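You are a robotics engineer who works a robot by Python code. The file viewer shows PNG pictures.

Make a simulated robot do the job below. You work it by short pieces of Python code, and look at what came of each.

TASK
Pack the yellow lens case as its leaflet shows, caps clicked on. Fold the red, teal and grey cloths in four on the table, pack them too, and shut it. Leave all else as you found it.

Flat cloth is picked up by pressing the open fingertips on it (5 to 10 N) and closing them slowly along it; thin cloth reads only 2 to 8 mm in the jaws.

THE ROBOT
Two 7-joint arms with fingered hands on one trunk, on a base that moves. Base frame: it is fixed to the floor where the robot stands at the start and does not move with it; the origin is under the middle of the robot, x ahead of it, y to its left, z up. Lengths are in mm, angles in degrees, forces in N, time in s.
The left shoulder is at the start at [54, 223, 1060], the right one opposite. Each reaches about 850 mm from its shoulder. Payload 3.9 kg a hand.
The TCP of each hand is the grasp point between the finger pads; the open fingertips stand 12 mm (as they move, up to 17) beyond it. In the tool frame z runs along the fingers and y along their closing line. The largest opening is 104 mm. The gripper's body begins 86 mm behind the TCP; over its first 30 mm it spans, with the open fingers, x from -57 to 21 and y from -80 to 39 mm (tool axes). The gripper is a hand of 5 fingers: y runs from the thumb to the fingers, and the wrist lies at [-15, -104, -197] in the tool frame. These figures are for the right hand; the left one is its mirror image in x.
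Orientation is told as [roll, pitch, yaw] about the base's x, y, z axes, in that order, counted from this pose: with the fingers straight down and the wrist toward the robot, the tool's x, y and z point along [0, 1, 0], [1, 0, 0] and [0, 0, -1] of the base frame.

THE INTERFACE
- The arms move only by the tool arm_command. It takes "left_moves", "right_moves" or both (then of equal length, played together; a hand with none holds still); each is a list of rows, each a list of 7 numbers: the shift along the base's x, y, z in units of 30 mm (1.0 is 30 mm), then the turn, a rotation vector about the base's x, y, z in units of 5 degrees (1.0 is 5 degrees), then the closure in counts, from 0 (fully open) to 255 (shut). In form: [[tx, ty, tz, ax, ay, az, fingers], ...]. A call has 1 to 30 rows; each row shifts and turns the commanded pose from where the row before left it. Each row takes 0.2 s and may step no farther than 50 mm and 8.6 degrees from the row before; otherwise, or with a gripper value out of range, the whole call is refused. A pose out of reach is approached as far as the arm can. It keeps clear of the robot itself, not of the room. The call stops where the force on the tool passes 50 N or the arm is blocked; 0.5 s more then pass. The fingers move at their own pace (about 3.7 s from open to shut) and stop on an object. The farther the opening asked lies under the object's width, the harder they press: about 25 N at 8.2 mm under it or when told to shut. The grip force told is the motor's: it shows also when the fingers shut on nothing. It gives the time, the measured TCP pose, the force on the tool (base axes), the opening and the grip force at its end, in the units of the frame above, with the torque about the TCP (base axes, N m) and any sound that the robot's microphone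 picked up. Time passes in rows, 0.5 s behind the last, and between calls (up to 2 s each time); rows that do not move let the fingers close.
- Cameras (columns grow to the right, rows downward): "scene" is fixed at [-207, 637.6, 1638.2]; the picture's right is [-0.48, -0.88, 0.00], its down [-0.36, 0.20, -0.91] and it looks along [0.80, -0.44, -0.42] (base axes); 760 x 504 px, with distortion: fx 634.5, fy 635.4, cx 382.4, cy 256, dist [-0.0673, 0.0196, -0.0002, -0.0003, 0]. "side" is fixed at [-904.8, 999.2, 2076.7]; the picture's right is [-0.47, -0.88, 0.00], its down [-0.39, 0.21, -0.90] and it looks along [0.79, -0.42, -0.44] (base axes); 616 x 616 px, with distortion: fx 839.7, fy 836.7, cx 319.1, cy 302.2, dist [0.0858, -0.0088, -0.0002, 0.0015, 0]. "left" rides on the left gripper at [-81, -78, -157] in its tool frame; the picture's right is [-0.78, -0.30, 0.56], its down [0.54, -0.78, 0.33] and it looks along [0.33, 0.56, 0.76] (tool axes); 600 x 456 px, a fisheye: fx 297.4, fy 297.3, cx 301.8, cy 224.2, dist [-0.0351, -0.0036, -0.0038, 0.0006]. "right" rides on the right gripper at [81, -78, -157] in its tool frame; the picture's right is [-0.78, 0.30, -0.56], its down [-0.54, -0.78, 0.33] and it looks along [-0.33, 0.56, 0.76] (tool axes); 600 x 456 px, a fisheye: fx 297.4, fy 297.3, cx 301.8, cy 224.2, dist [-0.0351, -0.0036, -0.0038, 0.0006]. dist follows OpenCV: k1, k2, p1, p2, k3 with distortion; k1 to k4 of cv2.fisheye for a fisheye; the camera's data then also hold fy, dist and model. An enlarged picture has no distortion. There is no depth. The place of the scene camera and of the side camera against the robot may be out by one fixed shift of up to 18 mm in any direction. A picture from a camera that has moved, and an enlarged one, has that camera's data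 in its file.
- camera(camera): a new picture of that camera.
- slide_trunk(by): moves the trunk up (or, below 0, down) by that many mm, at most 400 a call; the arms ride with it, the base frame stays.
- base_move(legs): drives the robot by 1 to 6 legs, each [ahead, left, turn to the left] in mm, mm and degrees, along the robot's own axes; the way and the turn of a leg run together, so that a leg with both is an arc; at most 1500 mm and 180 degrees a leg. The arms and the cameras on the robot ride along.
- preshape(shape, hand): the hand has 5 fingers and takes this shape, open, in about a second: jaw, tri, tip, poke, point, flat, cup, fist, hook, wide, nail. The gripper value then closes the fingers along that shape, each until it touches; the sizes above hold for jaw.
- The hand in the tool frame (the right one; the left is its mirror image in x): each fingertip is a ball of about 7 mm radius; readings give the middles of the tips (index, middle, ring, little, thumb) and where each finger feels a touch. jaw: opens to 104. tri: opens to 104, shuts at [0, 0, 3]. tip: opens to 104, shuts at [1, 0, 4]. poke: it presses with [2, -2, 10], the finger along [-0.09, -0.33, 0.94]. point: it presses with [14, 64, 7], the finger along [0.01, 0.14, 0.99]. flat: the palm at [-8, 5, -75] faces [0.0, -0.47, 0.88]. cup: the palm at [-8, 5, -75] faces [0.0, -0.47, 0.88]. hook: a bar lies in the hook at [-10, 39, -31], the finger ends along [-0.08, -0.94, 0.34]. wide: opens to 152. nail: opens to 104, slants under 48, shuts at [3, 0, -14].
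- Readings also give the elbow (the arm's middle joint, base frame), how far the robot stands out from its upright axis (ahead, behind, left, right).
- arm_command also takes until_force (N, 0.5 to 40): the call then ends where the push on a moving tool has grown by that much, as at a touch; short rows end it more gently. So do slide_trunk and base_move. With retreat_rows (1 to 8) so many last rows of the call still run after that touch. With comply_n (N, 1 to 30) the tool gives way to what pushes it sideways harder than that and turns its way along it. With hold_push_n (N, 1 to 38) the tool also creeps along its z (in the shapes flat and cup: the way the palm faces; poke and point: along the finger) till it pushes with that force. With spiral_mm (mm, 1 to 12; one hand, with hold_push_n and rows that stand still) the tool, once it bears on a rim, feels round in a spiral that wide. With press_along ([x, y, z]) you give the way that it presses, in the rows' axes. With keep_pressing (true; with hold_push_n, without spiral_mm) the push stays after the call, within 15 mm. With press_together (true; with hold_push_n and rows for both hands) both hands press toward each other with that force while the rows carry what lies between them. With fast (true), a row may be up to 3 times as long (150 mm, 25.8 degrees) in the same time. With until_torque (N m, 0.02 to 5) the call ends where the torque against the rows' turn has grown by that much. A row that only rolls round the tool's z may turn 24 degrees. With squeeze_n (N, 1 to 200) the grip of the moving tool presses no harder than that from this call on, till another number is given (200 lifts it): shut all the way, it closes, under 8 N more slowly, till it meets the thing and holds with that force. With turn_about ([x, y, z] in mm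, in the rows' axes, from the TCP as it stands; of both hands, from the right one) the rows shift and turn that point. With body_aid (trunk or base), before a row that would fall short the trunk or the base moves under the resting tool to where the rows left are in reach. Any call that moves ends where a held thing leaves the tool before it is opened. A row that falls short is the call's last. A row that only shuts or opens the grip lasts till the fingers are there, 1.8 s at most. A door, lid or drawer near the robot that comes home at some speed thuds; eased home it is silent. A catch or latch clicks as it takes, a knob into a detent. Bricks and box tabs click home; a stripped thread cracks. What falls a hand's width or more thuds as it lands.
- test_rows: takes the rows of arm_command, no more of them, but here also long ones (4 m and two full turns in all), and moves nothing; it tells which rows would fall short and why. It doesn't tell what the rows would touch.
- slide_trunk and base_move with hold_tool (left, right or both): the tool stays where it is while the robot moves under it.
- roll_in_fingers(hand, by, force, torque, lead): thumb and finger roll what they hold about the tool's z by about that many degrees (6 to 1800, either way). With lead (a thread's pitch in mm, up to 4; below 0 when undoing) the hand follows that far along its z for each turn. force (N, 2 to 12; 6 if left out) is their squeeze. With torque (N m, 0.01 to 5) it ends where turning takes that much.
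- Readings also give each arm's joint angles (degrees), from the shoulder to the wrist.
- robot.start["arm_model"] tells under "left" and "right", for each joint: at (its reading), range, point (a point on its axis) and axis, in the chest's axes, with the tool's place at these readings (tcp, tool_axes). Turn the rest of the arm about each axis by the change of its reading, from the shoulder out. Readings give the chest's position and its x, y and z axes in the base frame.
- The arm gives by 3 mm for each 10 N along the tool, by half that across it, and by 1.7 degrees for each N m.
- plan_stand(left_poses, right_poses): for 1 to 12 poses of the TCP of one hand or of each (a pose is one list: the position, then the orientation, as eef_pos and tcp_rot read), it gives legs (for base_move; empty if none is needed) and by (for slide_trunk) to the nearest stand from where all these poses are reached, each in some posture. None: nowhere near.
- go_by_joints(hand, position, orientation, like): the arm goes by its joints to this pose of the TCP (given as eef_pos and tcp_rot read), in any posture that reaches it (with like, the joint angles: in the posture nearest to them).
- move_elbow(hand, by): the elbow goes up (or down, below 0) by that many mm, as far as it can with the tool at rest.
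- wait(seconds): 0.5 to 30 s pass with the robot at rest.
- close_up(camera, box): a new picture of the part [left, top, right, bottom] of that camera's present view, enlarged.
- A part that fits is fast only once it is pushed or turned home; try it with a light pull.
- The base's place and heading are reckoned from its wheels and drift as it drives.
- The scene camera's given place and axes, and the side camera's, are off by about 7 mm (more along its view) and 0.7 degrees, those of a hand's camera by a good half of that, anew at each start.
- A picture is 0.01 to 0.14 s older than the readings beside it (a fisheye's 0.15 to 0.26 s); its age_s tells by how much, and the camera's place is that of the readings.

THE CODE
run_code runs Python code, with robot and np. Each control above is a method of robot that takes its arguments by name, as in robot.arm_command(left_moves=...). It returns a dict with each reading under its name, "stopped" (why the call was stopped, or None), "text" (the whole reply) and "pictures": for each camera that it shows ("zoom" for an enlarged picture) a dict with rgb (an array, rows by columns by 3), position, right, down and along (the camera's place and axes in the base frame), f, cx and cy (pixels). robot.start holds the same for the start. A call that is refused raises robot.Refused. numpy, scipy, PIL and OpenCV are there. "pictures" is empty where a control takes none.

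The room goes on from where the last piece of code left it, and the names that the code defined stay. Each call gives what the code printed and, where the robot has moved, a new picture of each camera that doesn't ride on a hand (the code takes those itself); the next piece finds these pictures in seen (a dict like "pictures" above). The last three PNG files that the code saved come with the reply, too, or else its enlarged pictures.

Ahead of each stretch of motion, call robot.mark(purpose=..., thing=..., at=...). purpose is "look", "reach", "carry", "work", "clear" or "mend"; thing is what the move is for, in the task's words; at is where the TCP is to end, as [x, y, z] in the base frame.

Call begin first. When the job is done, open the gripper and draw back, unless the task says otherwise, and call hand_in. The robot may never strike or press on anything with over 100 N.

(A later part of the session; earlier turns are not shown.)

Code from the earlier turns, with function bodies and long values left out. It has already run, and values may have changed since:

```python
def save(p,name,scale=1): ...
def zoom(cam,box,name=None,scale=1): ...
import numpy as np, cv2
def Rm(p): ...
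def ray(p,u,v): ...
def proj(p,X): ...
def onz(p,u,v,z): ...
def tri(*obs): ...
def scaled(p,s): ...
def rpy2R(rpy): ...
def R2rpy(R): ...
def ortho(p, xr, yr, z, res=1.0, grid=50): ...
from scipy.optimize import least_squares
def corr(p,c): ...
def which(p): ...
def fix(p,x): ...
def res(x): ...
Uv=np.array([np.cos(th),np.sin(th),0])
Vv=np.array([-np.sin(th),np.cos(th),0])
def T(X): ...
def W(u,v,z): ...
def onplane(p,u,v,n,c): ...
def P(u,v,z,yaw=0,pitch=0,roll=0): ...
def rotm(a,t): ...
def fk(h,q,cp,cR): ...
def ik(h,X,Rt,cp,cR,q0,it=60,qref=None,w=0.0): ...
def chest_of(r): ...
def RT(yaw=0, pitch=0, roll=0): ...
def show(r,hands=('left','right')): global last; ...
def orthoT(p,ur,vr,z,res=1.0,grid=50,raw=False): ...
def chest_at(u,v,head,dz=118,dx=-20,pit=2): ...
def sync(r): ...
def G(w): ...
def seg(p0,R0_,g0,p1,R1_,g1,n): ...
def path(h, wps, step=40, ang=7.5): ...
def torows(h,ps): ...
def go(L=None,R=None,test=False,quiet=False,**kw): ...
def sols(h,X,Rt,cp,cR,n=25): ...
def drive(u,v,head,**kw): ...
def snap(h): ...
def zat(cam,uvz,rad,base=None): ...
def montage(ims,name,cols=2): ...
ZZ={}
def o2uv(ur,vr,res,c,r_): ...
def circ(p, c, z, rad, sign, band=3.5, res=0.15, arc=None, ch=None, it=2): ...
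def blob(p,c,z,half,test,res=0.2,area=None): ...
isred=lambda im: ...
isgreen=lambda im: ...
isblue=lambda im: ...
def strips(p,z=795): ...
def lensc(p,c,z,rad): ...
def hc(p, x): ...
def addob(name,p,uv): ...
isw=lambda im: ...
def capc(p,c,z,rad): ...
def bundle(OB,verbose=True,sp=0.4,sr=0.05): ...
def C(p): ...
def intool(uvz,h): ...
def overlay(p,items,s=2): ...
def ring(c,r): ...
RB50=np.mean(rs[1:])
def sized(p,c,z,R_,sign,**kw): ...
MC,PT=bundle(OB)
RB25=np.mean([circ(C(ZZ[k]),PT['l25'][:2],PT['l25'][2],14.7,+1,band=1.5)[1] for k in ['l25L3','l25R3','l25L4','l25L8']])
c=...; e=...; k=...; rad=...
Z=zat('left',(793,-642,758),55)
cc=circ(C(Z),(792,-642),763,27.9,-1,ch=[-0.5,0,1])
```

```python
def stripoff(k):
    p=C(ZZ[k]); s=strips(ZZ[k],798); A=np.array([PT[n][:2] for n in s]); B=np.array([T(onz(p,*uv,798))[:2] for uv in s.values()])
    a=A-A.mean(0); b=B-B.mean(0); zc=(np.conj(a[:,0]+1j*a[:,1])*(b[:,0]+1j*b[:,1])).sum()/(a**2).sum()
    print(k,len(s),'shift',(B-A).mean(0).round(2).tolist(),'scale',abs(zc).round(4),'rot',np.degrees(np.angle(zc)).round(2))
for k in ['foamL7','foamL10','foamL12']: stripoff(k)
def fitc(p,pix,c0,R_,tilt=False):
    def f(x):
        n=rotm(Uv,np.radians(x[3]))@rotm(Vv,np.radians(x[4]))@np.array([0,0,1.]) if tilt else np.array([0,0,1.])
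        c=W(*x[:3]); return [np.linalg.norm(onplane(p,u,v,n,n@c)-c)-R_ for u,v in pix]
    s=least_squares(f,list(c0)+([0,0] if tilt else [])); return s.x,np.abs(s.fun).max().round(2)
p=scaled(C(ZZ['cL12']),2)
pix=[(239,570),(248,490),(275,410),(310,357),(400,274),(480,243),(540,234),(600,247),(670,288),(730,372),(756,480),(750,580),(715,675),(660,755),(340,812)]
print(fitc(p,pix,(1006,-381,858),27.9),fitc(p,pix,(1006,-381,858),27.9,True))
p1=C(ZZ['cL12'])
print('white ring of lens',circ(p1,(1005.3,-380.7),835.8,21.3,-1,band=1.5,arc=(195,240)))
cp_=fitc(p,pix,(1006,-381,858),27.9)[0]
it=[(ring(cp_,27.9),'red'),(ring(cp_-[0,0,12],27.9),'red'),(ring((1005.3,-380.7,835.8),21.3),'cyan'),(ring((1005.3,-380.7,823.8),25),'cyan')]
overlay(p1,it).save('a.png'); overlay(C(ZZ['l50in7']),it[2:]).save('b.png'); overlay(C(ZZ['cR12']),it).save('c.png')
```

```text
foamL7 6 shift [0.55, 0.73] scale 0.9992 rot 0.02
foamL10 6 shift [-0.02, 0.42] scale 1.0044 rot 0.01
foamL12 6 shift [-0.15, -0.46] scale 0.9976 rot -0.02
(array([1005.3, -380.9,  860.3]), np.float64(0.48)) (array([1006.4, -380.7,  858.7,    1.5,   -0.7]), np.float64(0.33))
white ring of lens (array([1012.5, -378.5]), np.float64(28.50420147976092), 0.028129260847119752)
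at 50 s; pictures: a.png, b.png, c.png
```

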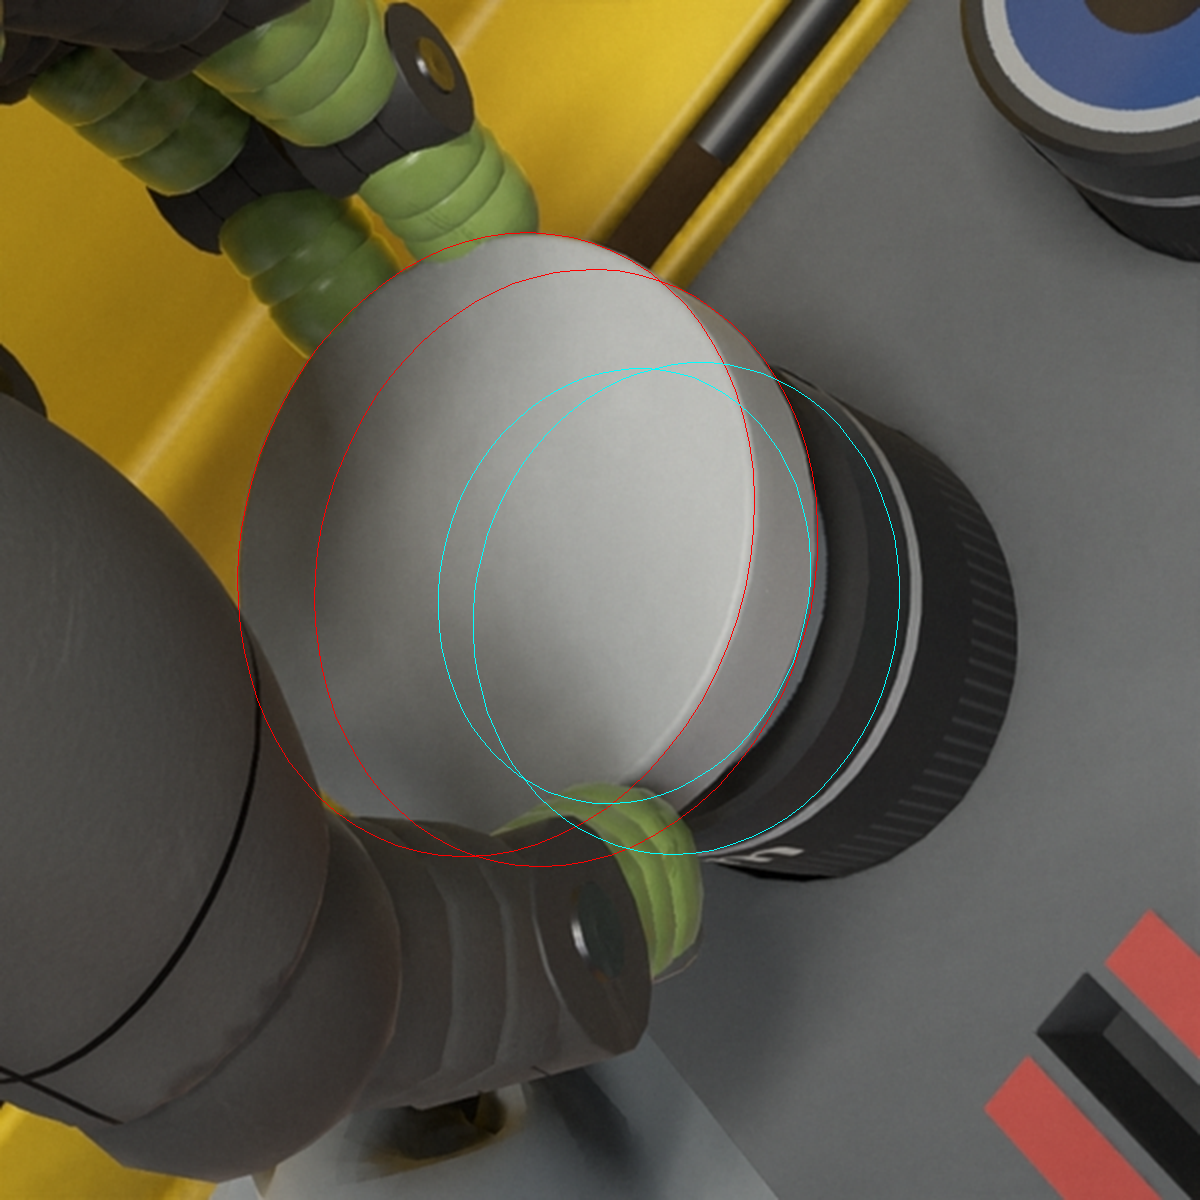

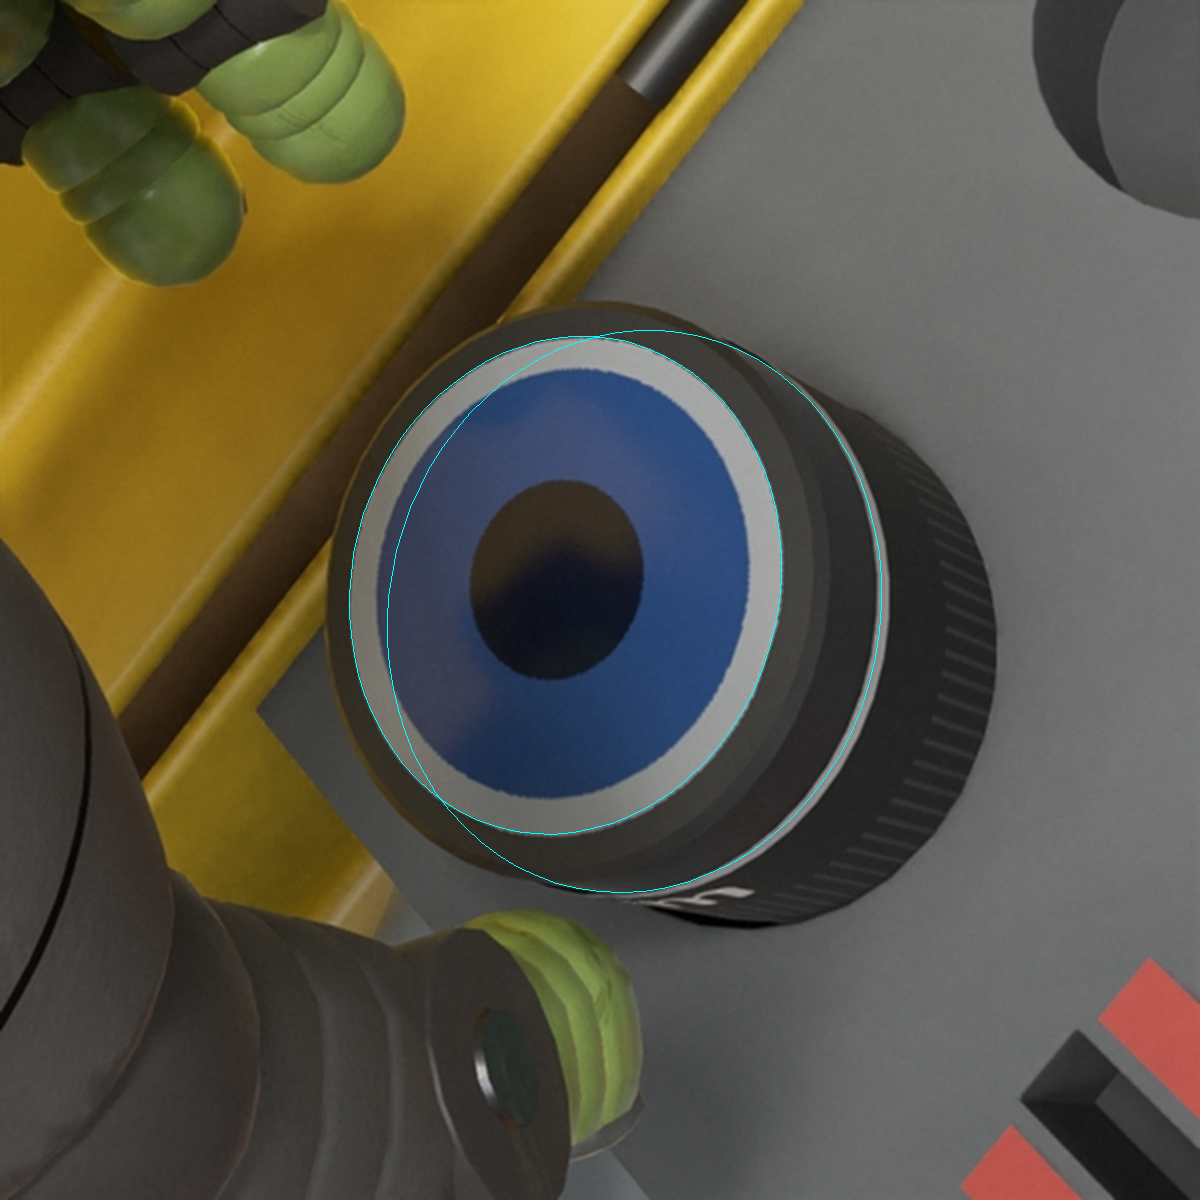

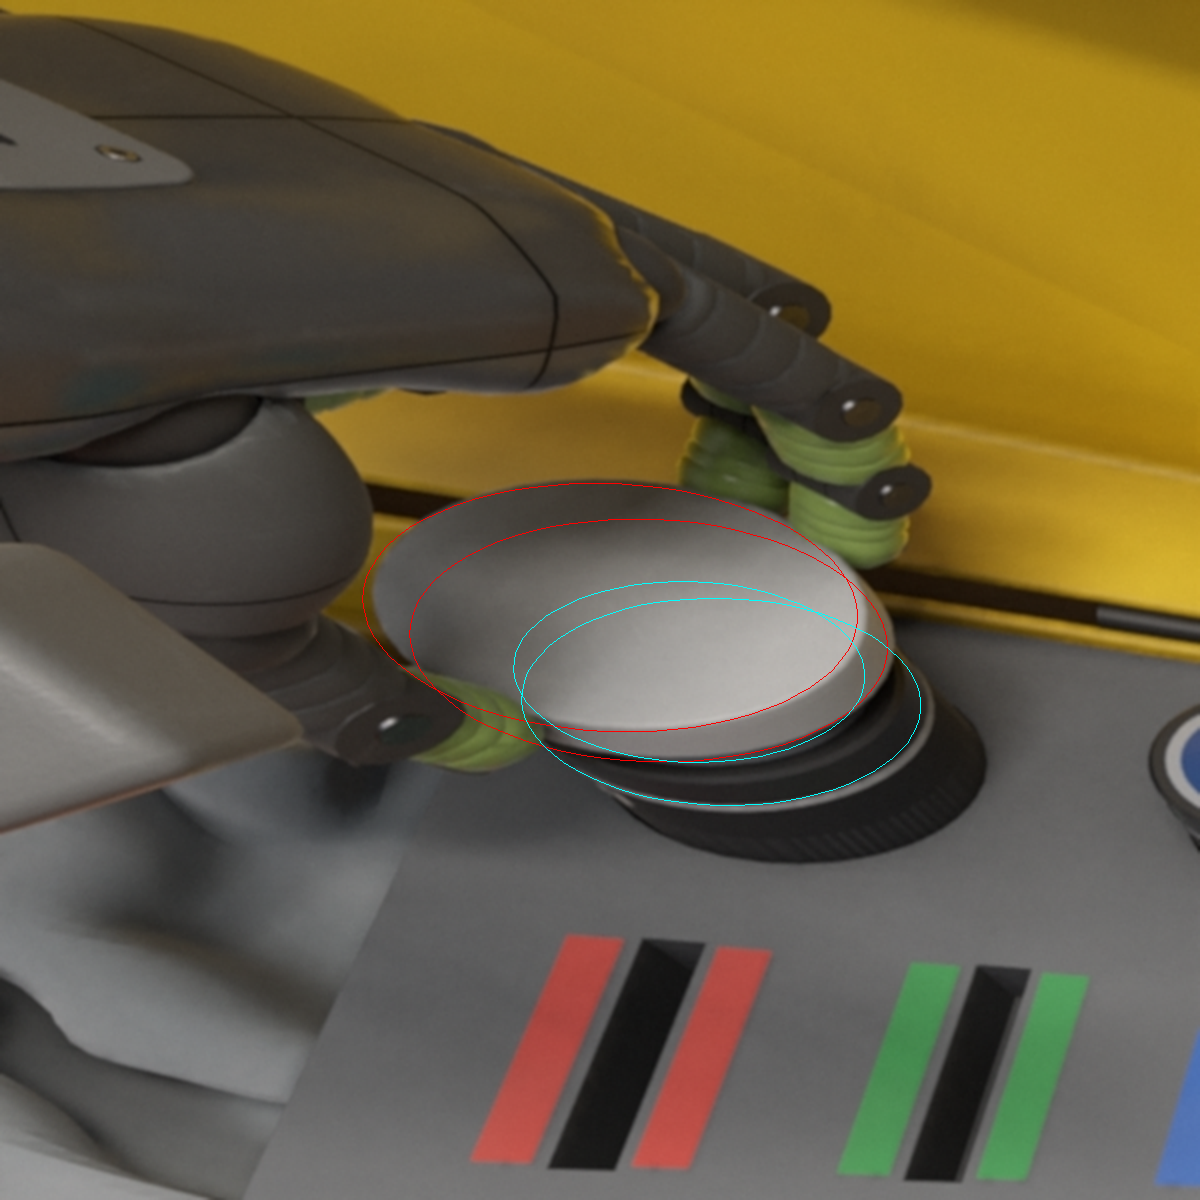

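```python
sync(last)
go(L=[dict(d=(-1.8,-1.2,-6),n=2),dict(d=(0,0,-17),step=3)],until_force=6,squeeze_n=22)
save(zat('left',(1005,-381,835),55),'a.png',1.5)
```

```text
t 52.6 stopped: stopped in row 8 (left hand): the force on the tool changed by as much as was asked; the commanded pose now lies on the row's line, as far along as the tool got
L UVz [1004.8 -383.   839.4] ypr [-22.   -0.1   0.2] F [-0.5  1.   2.3] M [-0.0, 0.04, -0.01] w 45.1 gf 22.1 elb [ 744.1  -81.9 1084. ] q [67.6, 44.5, -76.5, 76.6, 47.0, -54.6, 48.1]
  > left_touch: [[-7.4, 26.4, 4.3], [8.6, 27.6, 3.9], -, -, [-0.2, -26.8, 3.3]]
  > left joints allow a turn about the tool's z of: [80.0, -90.0]
  > stopped in row 8 (left hand): the force on the tool changed by as much as was asked; the commanded pose now lies on the row's line, as far along as the tool got
at 53 s; pictures: scene, side, a.png
```

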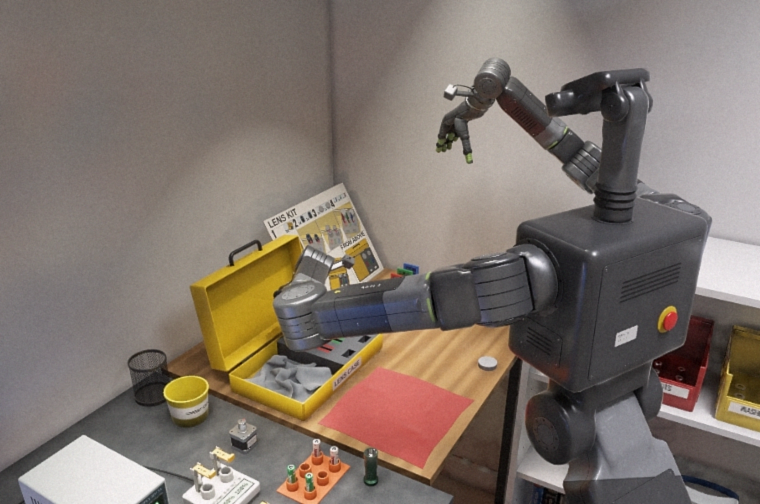

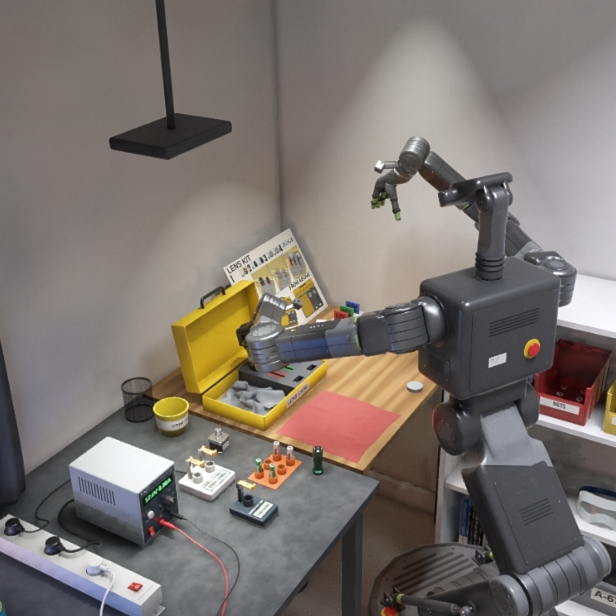

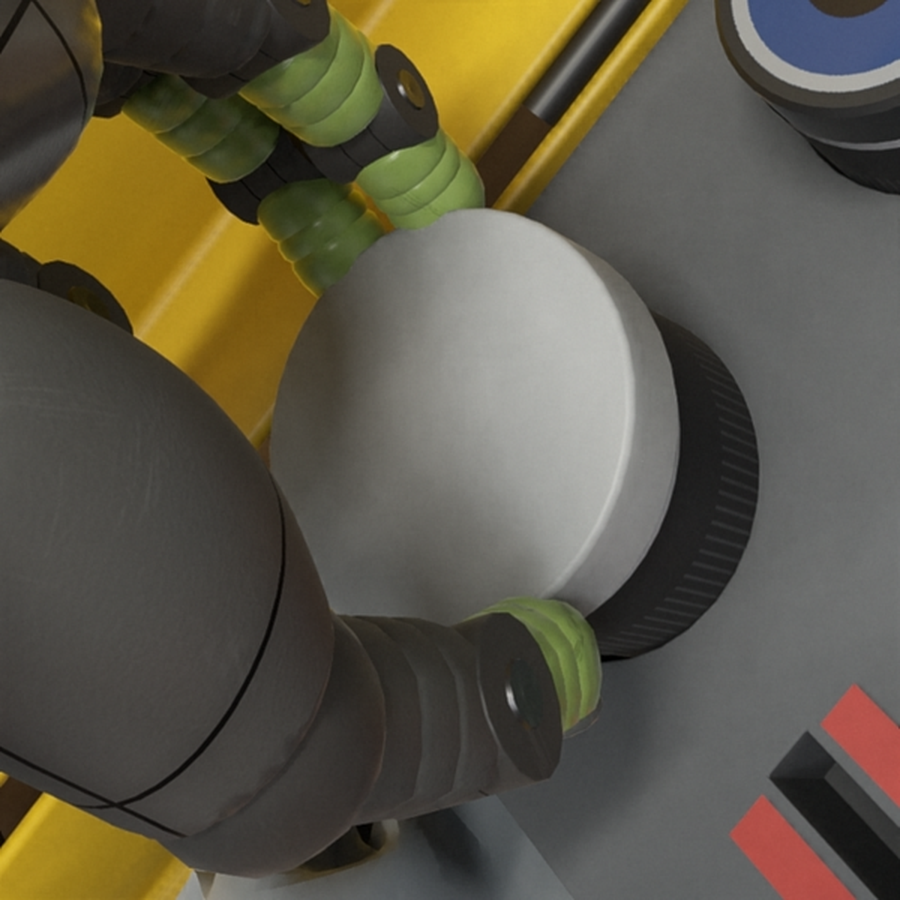

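```python
sync(last)
robot.mark(purpose='work',thing='large cap',at=list(W(1005,-382,836)))
go(L=[dict(n=7)],hold_push_n=16)
save(zat('left',(1005,-381,835),55),'a.png',1.5)
```

```text
t 54.1 stopped: None
L UVz [1004.5 -383.6  836.2] ypr [-21.9  -0.6   0.1] F [-2.   2.  14.7] M [-0.02, 0.0, 0.02] w 45.1 gf 22.4 elb [ 743.1  -83.6 1081. ] q [67.0, 44.2, -76.3, 76.0, 46.4, -53.8, 48.3]
  > left_touch: [[-7.3, 26.2, 3.4], [9.6, 26.1, 2.5], -, -, [1.4, -28.1, 2.8]]
  > left joints allow a turn about the tool's z of: [80.0, -90.0]
  > heard: snap
at 54 s; pictures: scene, side, a.png
```

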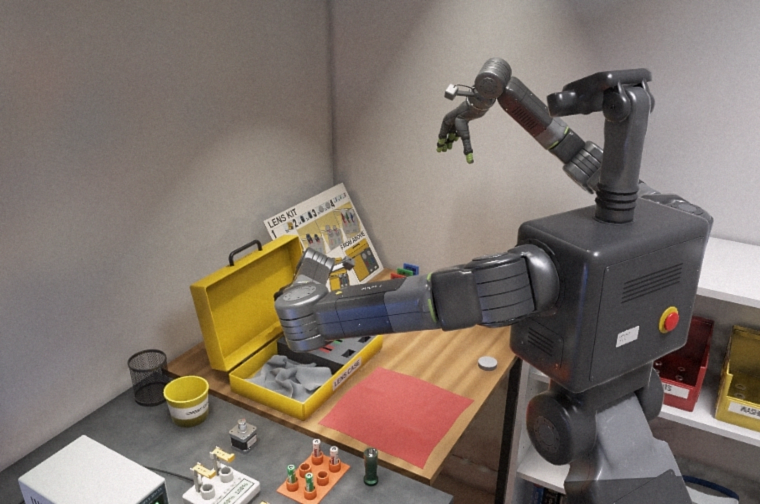

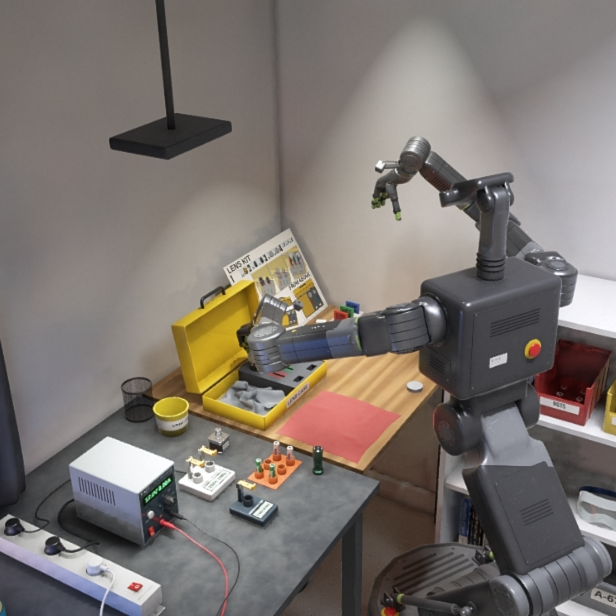

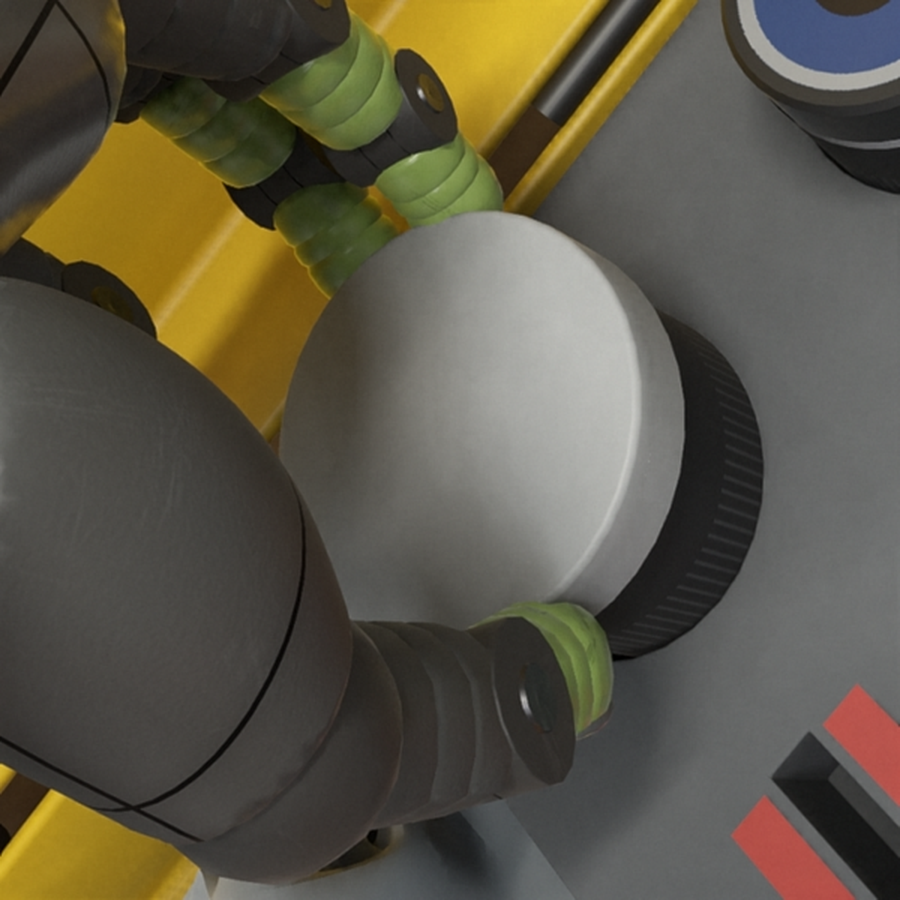

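```python
sync(last)
go(L=[dict(d=(0,1,7),n=2),dict(n=3)]); print(last.get('left_mean force'))
save(zat('left',(1005,-381,835),55),'a.png',1.5)
```

```text
t 55.2 stopped: None
L UVz [1004.5 -383.4  837.1] ypr [-21.9  -0.4   0.1] F [-0.5 -0.1  5.9] M [0.01, -0.01, 0.01] w 45.1 gf 21.8 elb [ 743.2  -81.4 1082. ] q [67.0, 44.5, -76.1, 76.6, 46.4, -54.2, 48.4]
  > left_touch: [[-7.2, 25.4, 3.7], [8.6, 27.4, 3.5], -, -, [0.6, -27.7, 3.2]]
  > left joints allow a turn about the tool's z of: [80.0, -90.0]
[-0.77, -0.15, 6.21]
at 55 s; pictures: scene, side, a.png
```

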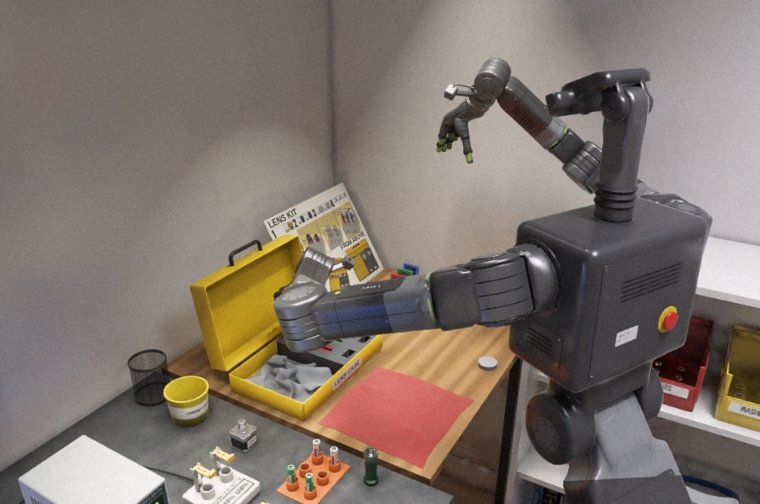

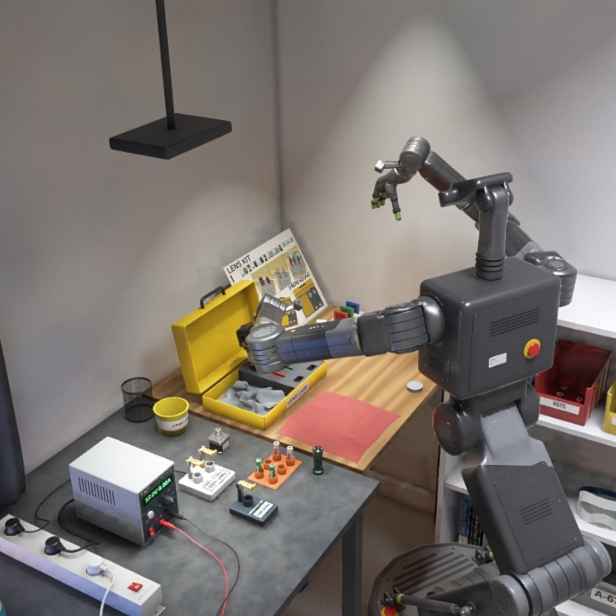

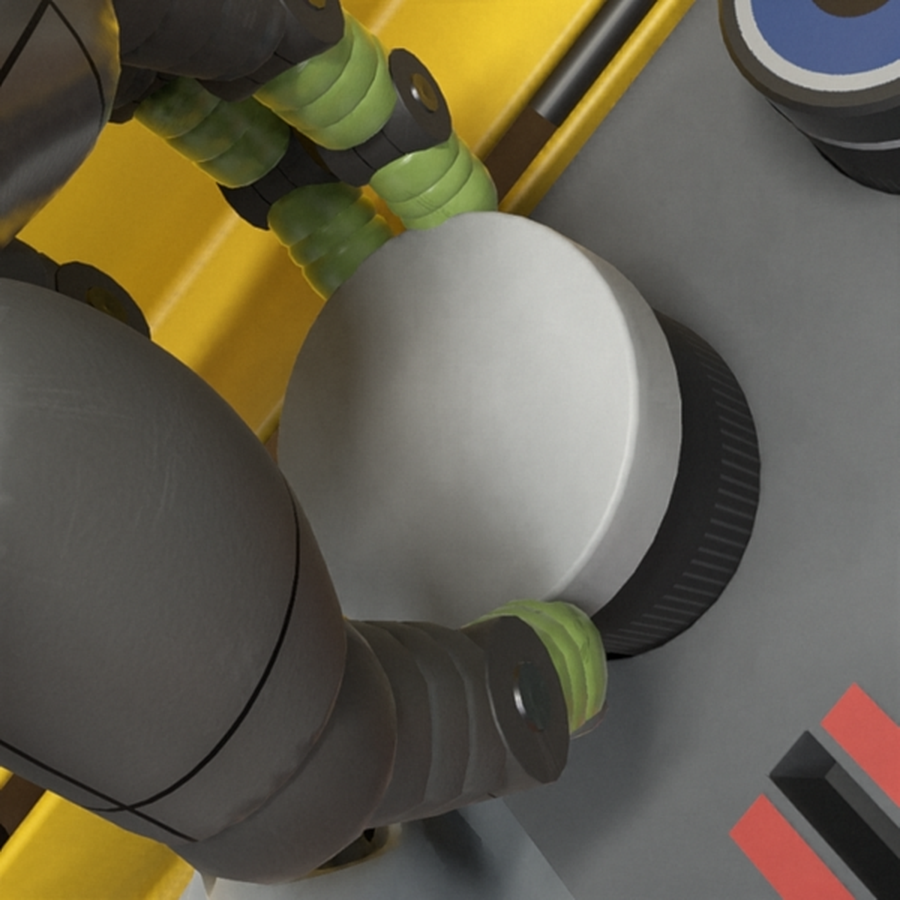

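```python
sync(last)
go(L=[dict(d=(0,0.5,9),n=2),dict(n=3)]); print(last.get('left_mean force'))
save(zat('left',(1005,-381,835),55),'a.png',1.5)
```

```text
t 56.3 stopped: None
L UVz [1004.  -381.   841.6] ypr [-21.9  -0.2   0.2] F [ 0.5 -0.2 -1.9] M [-0.05, 0.01, -0.02] w 44.8 gf 21.6 elb [ 742.5  -78.7 1084. ] q [67.3, 45.1, -75.9, 77.6, 46.6, -55.1, 48.3]
  > left_touch: [[-7.5, 25.9, 4.5], [9.4, 26.8, 3.8], -, -, [0.3, -28.5, 3.4]]
  > left joints allow a turn about the tool's z of: [80.0, -100.0]
[0.61, 0.08, -1.76]
at 56 s; pictures: scene, side, a.png
```

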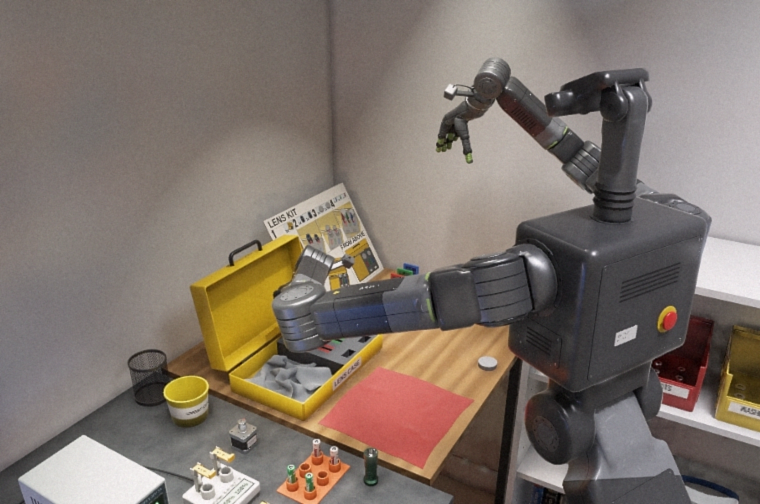

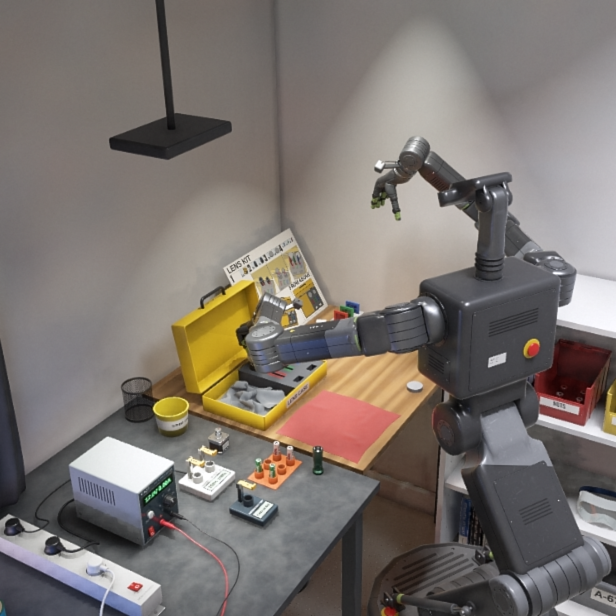

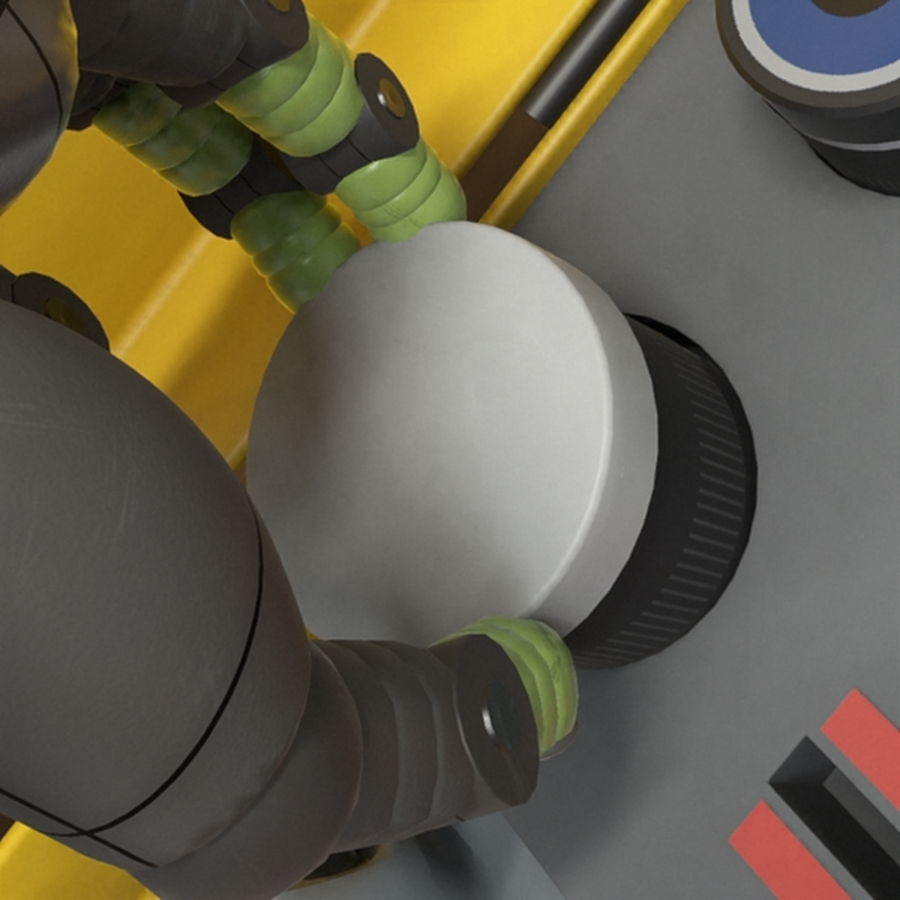

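```python
sync(last)
robot.mark(purpose='clear',thing='large cap',at=list(W(1000,-385,870)))
go(L=[dict(d=(0.5,-0.5,-6),n=2),dict(n=1),dict(g=G(66),n=1),dict(d=(0,0,30),step=20)],quiet=True)
ZZ['l25in13']=zat('left',(1006,-460,827),45); ZZ['foamL13']=zat('left',(960,-430,799),110)
cS=capc(C(ZZ['capSR3']),(586,-570),763,23); print(cS)
robot.mark(purpose='reach',thing='small cap',at=list(W(*cS[0],763)))
go(L=[dict(p=(800,-460,870),R=RT(-42),g=G(60)),dict(p=(*cS[0],790),R=RT(-65))])
ZZ['capSL14']=zat('left',(*cS[0],762),42); save(ZZ['capSL14'],'a.png',1.5)
cc=circ(C(ZZ['capSL14']),cS[0],763,23,-1,ch=[-0.5,0,1]); print(cc)
ZZ['inR14']=zat('right',(1005,-420,830),90); save(ZZ['inR14'],'b.png',1.5)
```

```text
(array([ 588.6, -571.9]), np.float64(22.860071019801097), 0.04858037138697924)
t 62.5 stopped: None
L UVz [ 587.9 -572.3  790.4] ypr [-64.8   0.   -0.4] F [0.9 0.1 0.7] M [0.09, 0.12, -0.02] w 59.1 gf 0.0 elb [ 707.5 -206.9  996. ] q [56.0, 19.2, -91.8, 113.1, 21.0, -72.0, 63.2]
  > left joints allow a turn about the tool's z of: [220.0, -60.0]
(array([ 588.7, -571.5]), np.float64(22.826094042032565), 0.01697598030159675)
at 63 s; pictures: scene, side, a.png, b.png
```

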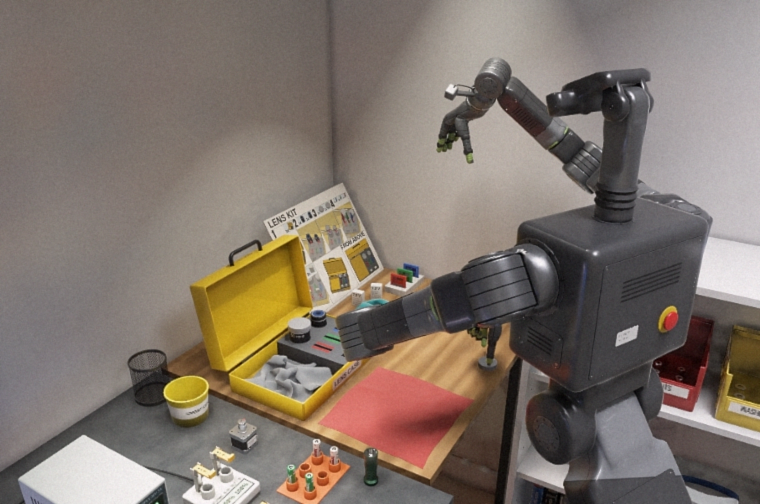

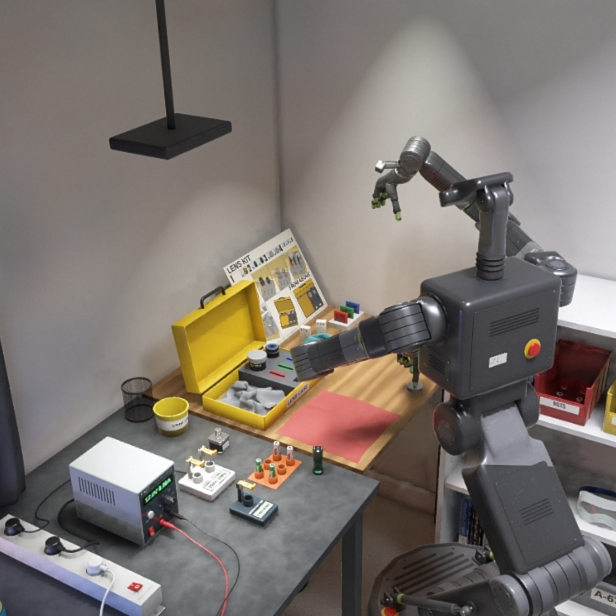

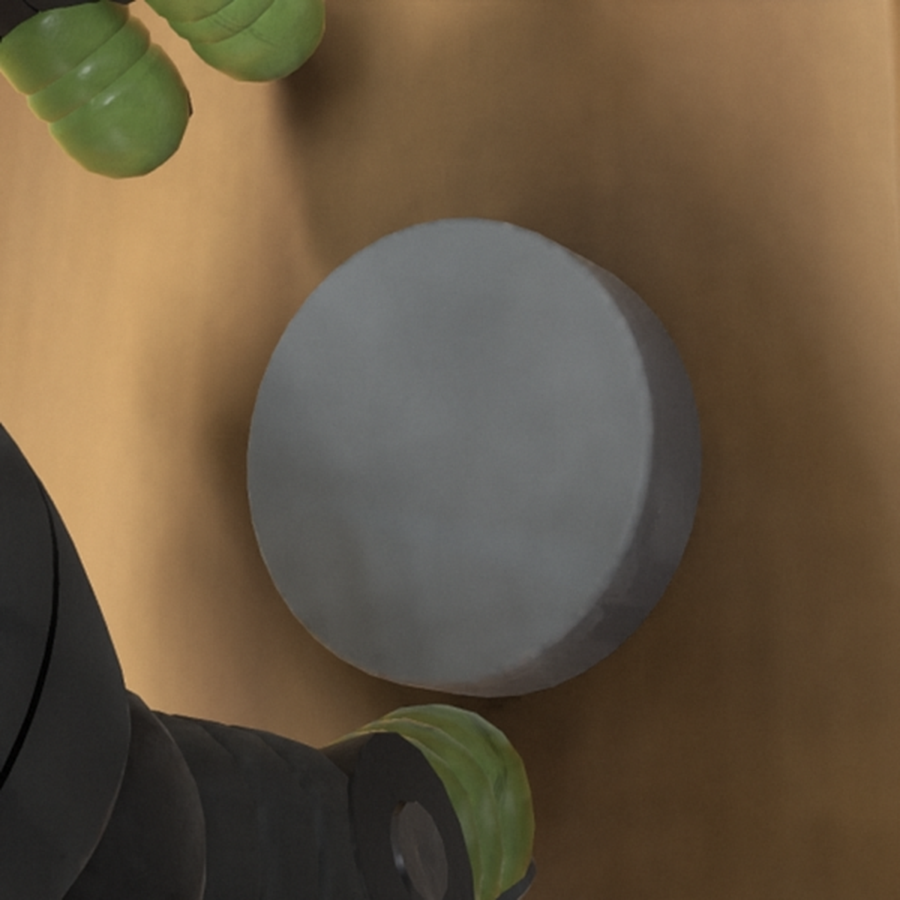

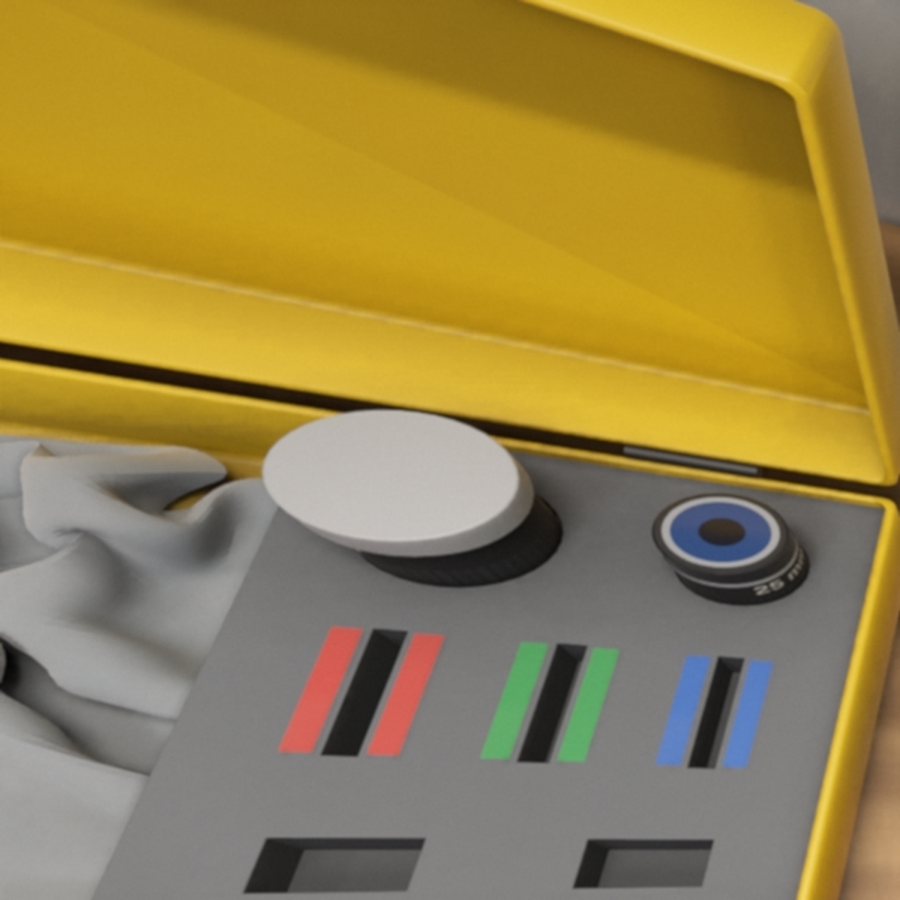

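```python
def lens2(p,z,rb,c0):
    # start from the dark pupil/blue disc found coarsely, then fit the ring
    best=None
    for du in (-2,0,2):
        for dv in (-2,0,2):
            c,rad,e=circ(p,(c0[0]+du,c0[1]+dv),z,rb,+1,band=1.6)
            sc=e+abs(rad-rb)*0.3
            if best is None or sc<best[0]: best=(sc,c,rad,e)
    return best[1:]
for k,f in [('l25in10','foamL10'),('l25in13','foamL13')]:
    c,rad,e=lens2(C(ZZ[k]),827,RB25,(1006.5,-460)); print(k,c,rad,e,sized(C(ZZ[k]),c,827,RB25,+1)); stripoff(f)
sync(last)
go(L=[dict(p=(cc[0][0]-0.5,cc[0][1],769),R=RT(-65),n=2),dict(d=(0,0,-6.4),n=2),dict(g=255,n=1)],squeeze_n=12)
assert last['left_grip_width']>30
Z=zat('left',(588,-571,758),50); cc=circ(C(Z),cc[0],763,22.9,-1,ch=[-0.5,0,1]); print(cc, intool((*cc[0],763),'left'))
sync(last)
robot.mark(purpose='carry',thing='small cap',at=list(W(1006,-460,829)))
go(L=[dict(d=(0,0,30),step=15),dict(p=(700,-530,850),R=RT(-54)),dict(p=(950,-470,865),R=RT(-31)),dict(p=(1006,-460,848),R=RT(-27),step=25)])
ZZ['cL15']=zat('left',(1006,-460,832),50); ZZ['cR15']=zat('right',(1006,-460,832),60); ZZ['foamL15']=zat('left',(960,-430,799),110); stripoff('foamL15')
save(ZZ['cL15'],'a.png',2); save(ZZ['cR15'],'b.png',2)
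```

```text
l25in10 [1007.8 -459.3] 14.888391590644488 0.0157953721480677 [1006.7 -459.6  829. ]
foamL10 6 shift [-0.02, 0.42] scale 1.0044 rot 0.01
l25in13 [1007.4 -459.4] 14.872325157372222 0.010506138794739606 [1006.3 -459.1  828.9]
foamL13 6 shift [-0.13, 0.6] scale 1.0031 rot -0.01
t 65.4 stopped: None
L UVz [ 588.  -571.   762.9] ypr [-65.3   0.1   0.1] F [0.8 0.1 0.7] M [0.06, 0.12, -0.02] w 37.4 gf 12.0 elb [ 700.1 -203.7  984. ] q [53.5, 19.1, -93.3, 109.9, 18.0, -68.8, 62.7]
  > left_touch: [[-7.9, 21.9, 3.9], [7.7, 20.2, 4.5], -, -, [-0.6, -23.7, 3.1]]
  > left joints allow a turn about the tool's z of: [50.0, -70.0]
(array([ 587.1, -571.6]), np.float64(22.96276974377041), 0.14318891214592355) [-1.1  0.2 -0.1]
t 69.1 stopped: None
L UVz [1006.4 -460.2  847.1] ypr [-26.9   0.    0.1] F [0.1 0.5 0.3] M [-0.05, 0.02, -0.02] w 37.8 gf 11.7 elb [ 753.  -146.8 1080. ] q [70.0, 33.2, -75.4, 66.6, 48.2, -55.1, 42.3]
  > left_touch: [[-8.5, 20.8, 3.9], [7.0, 20.1, 4.4], -, -, [-1.0, -22.6, 3.7]]
  > left joints allow a turn about the tool's z of: [60.0, -80.0]
foamL15 6 shift [0.1, -0.5] scale 1.002 rot 0.19
at 69 s; pictures: scene, side, a.png, b.png
```

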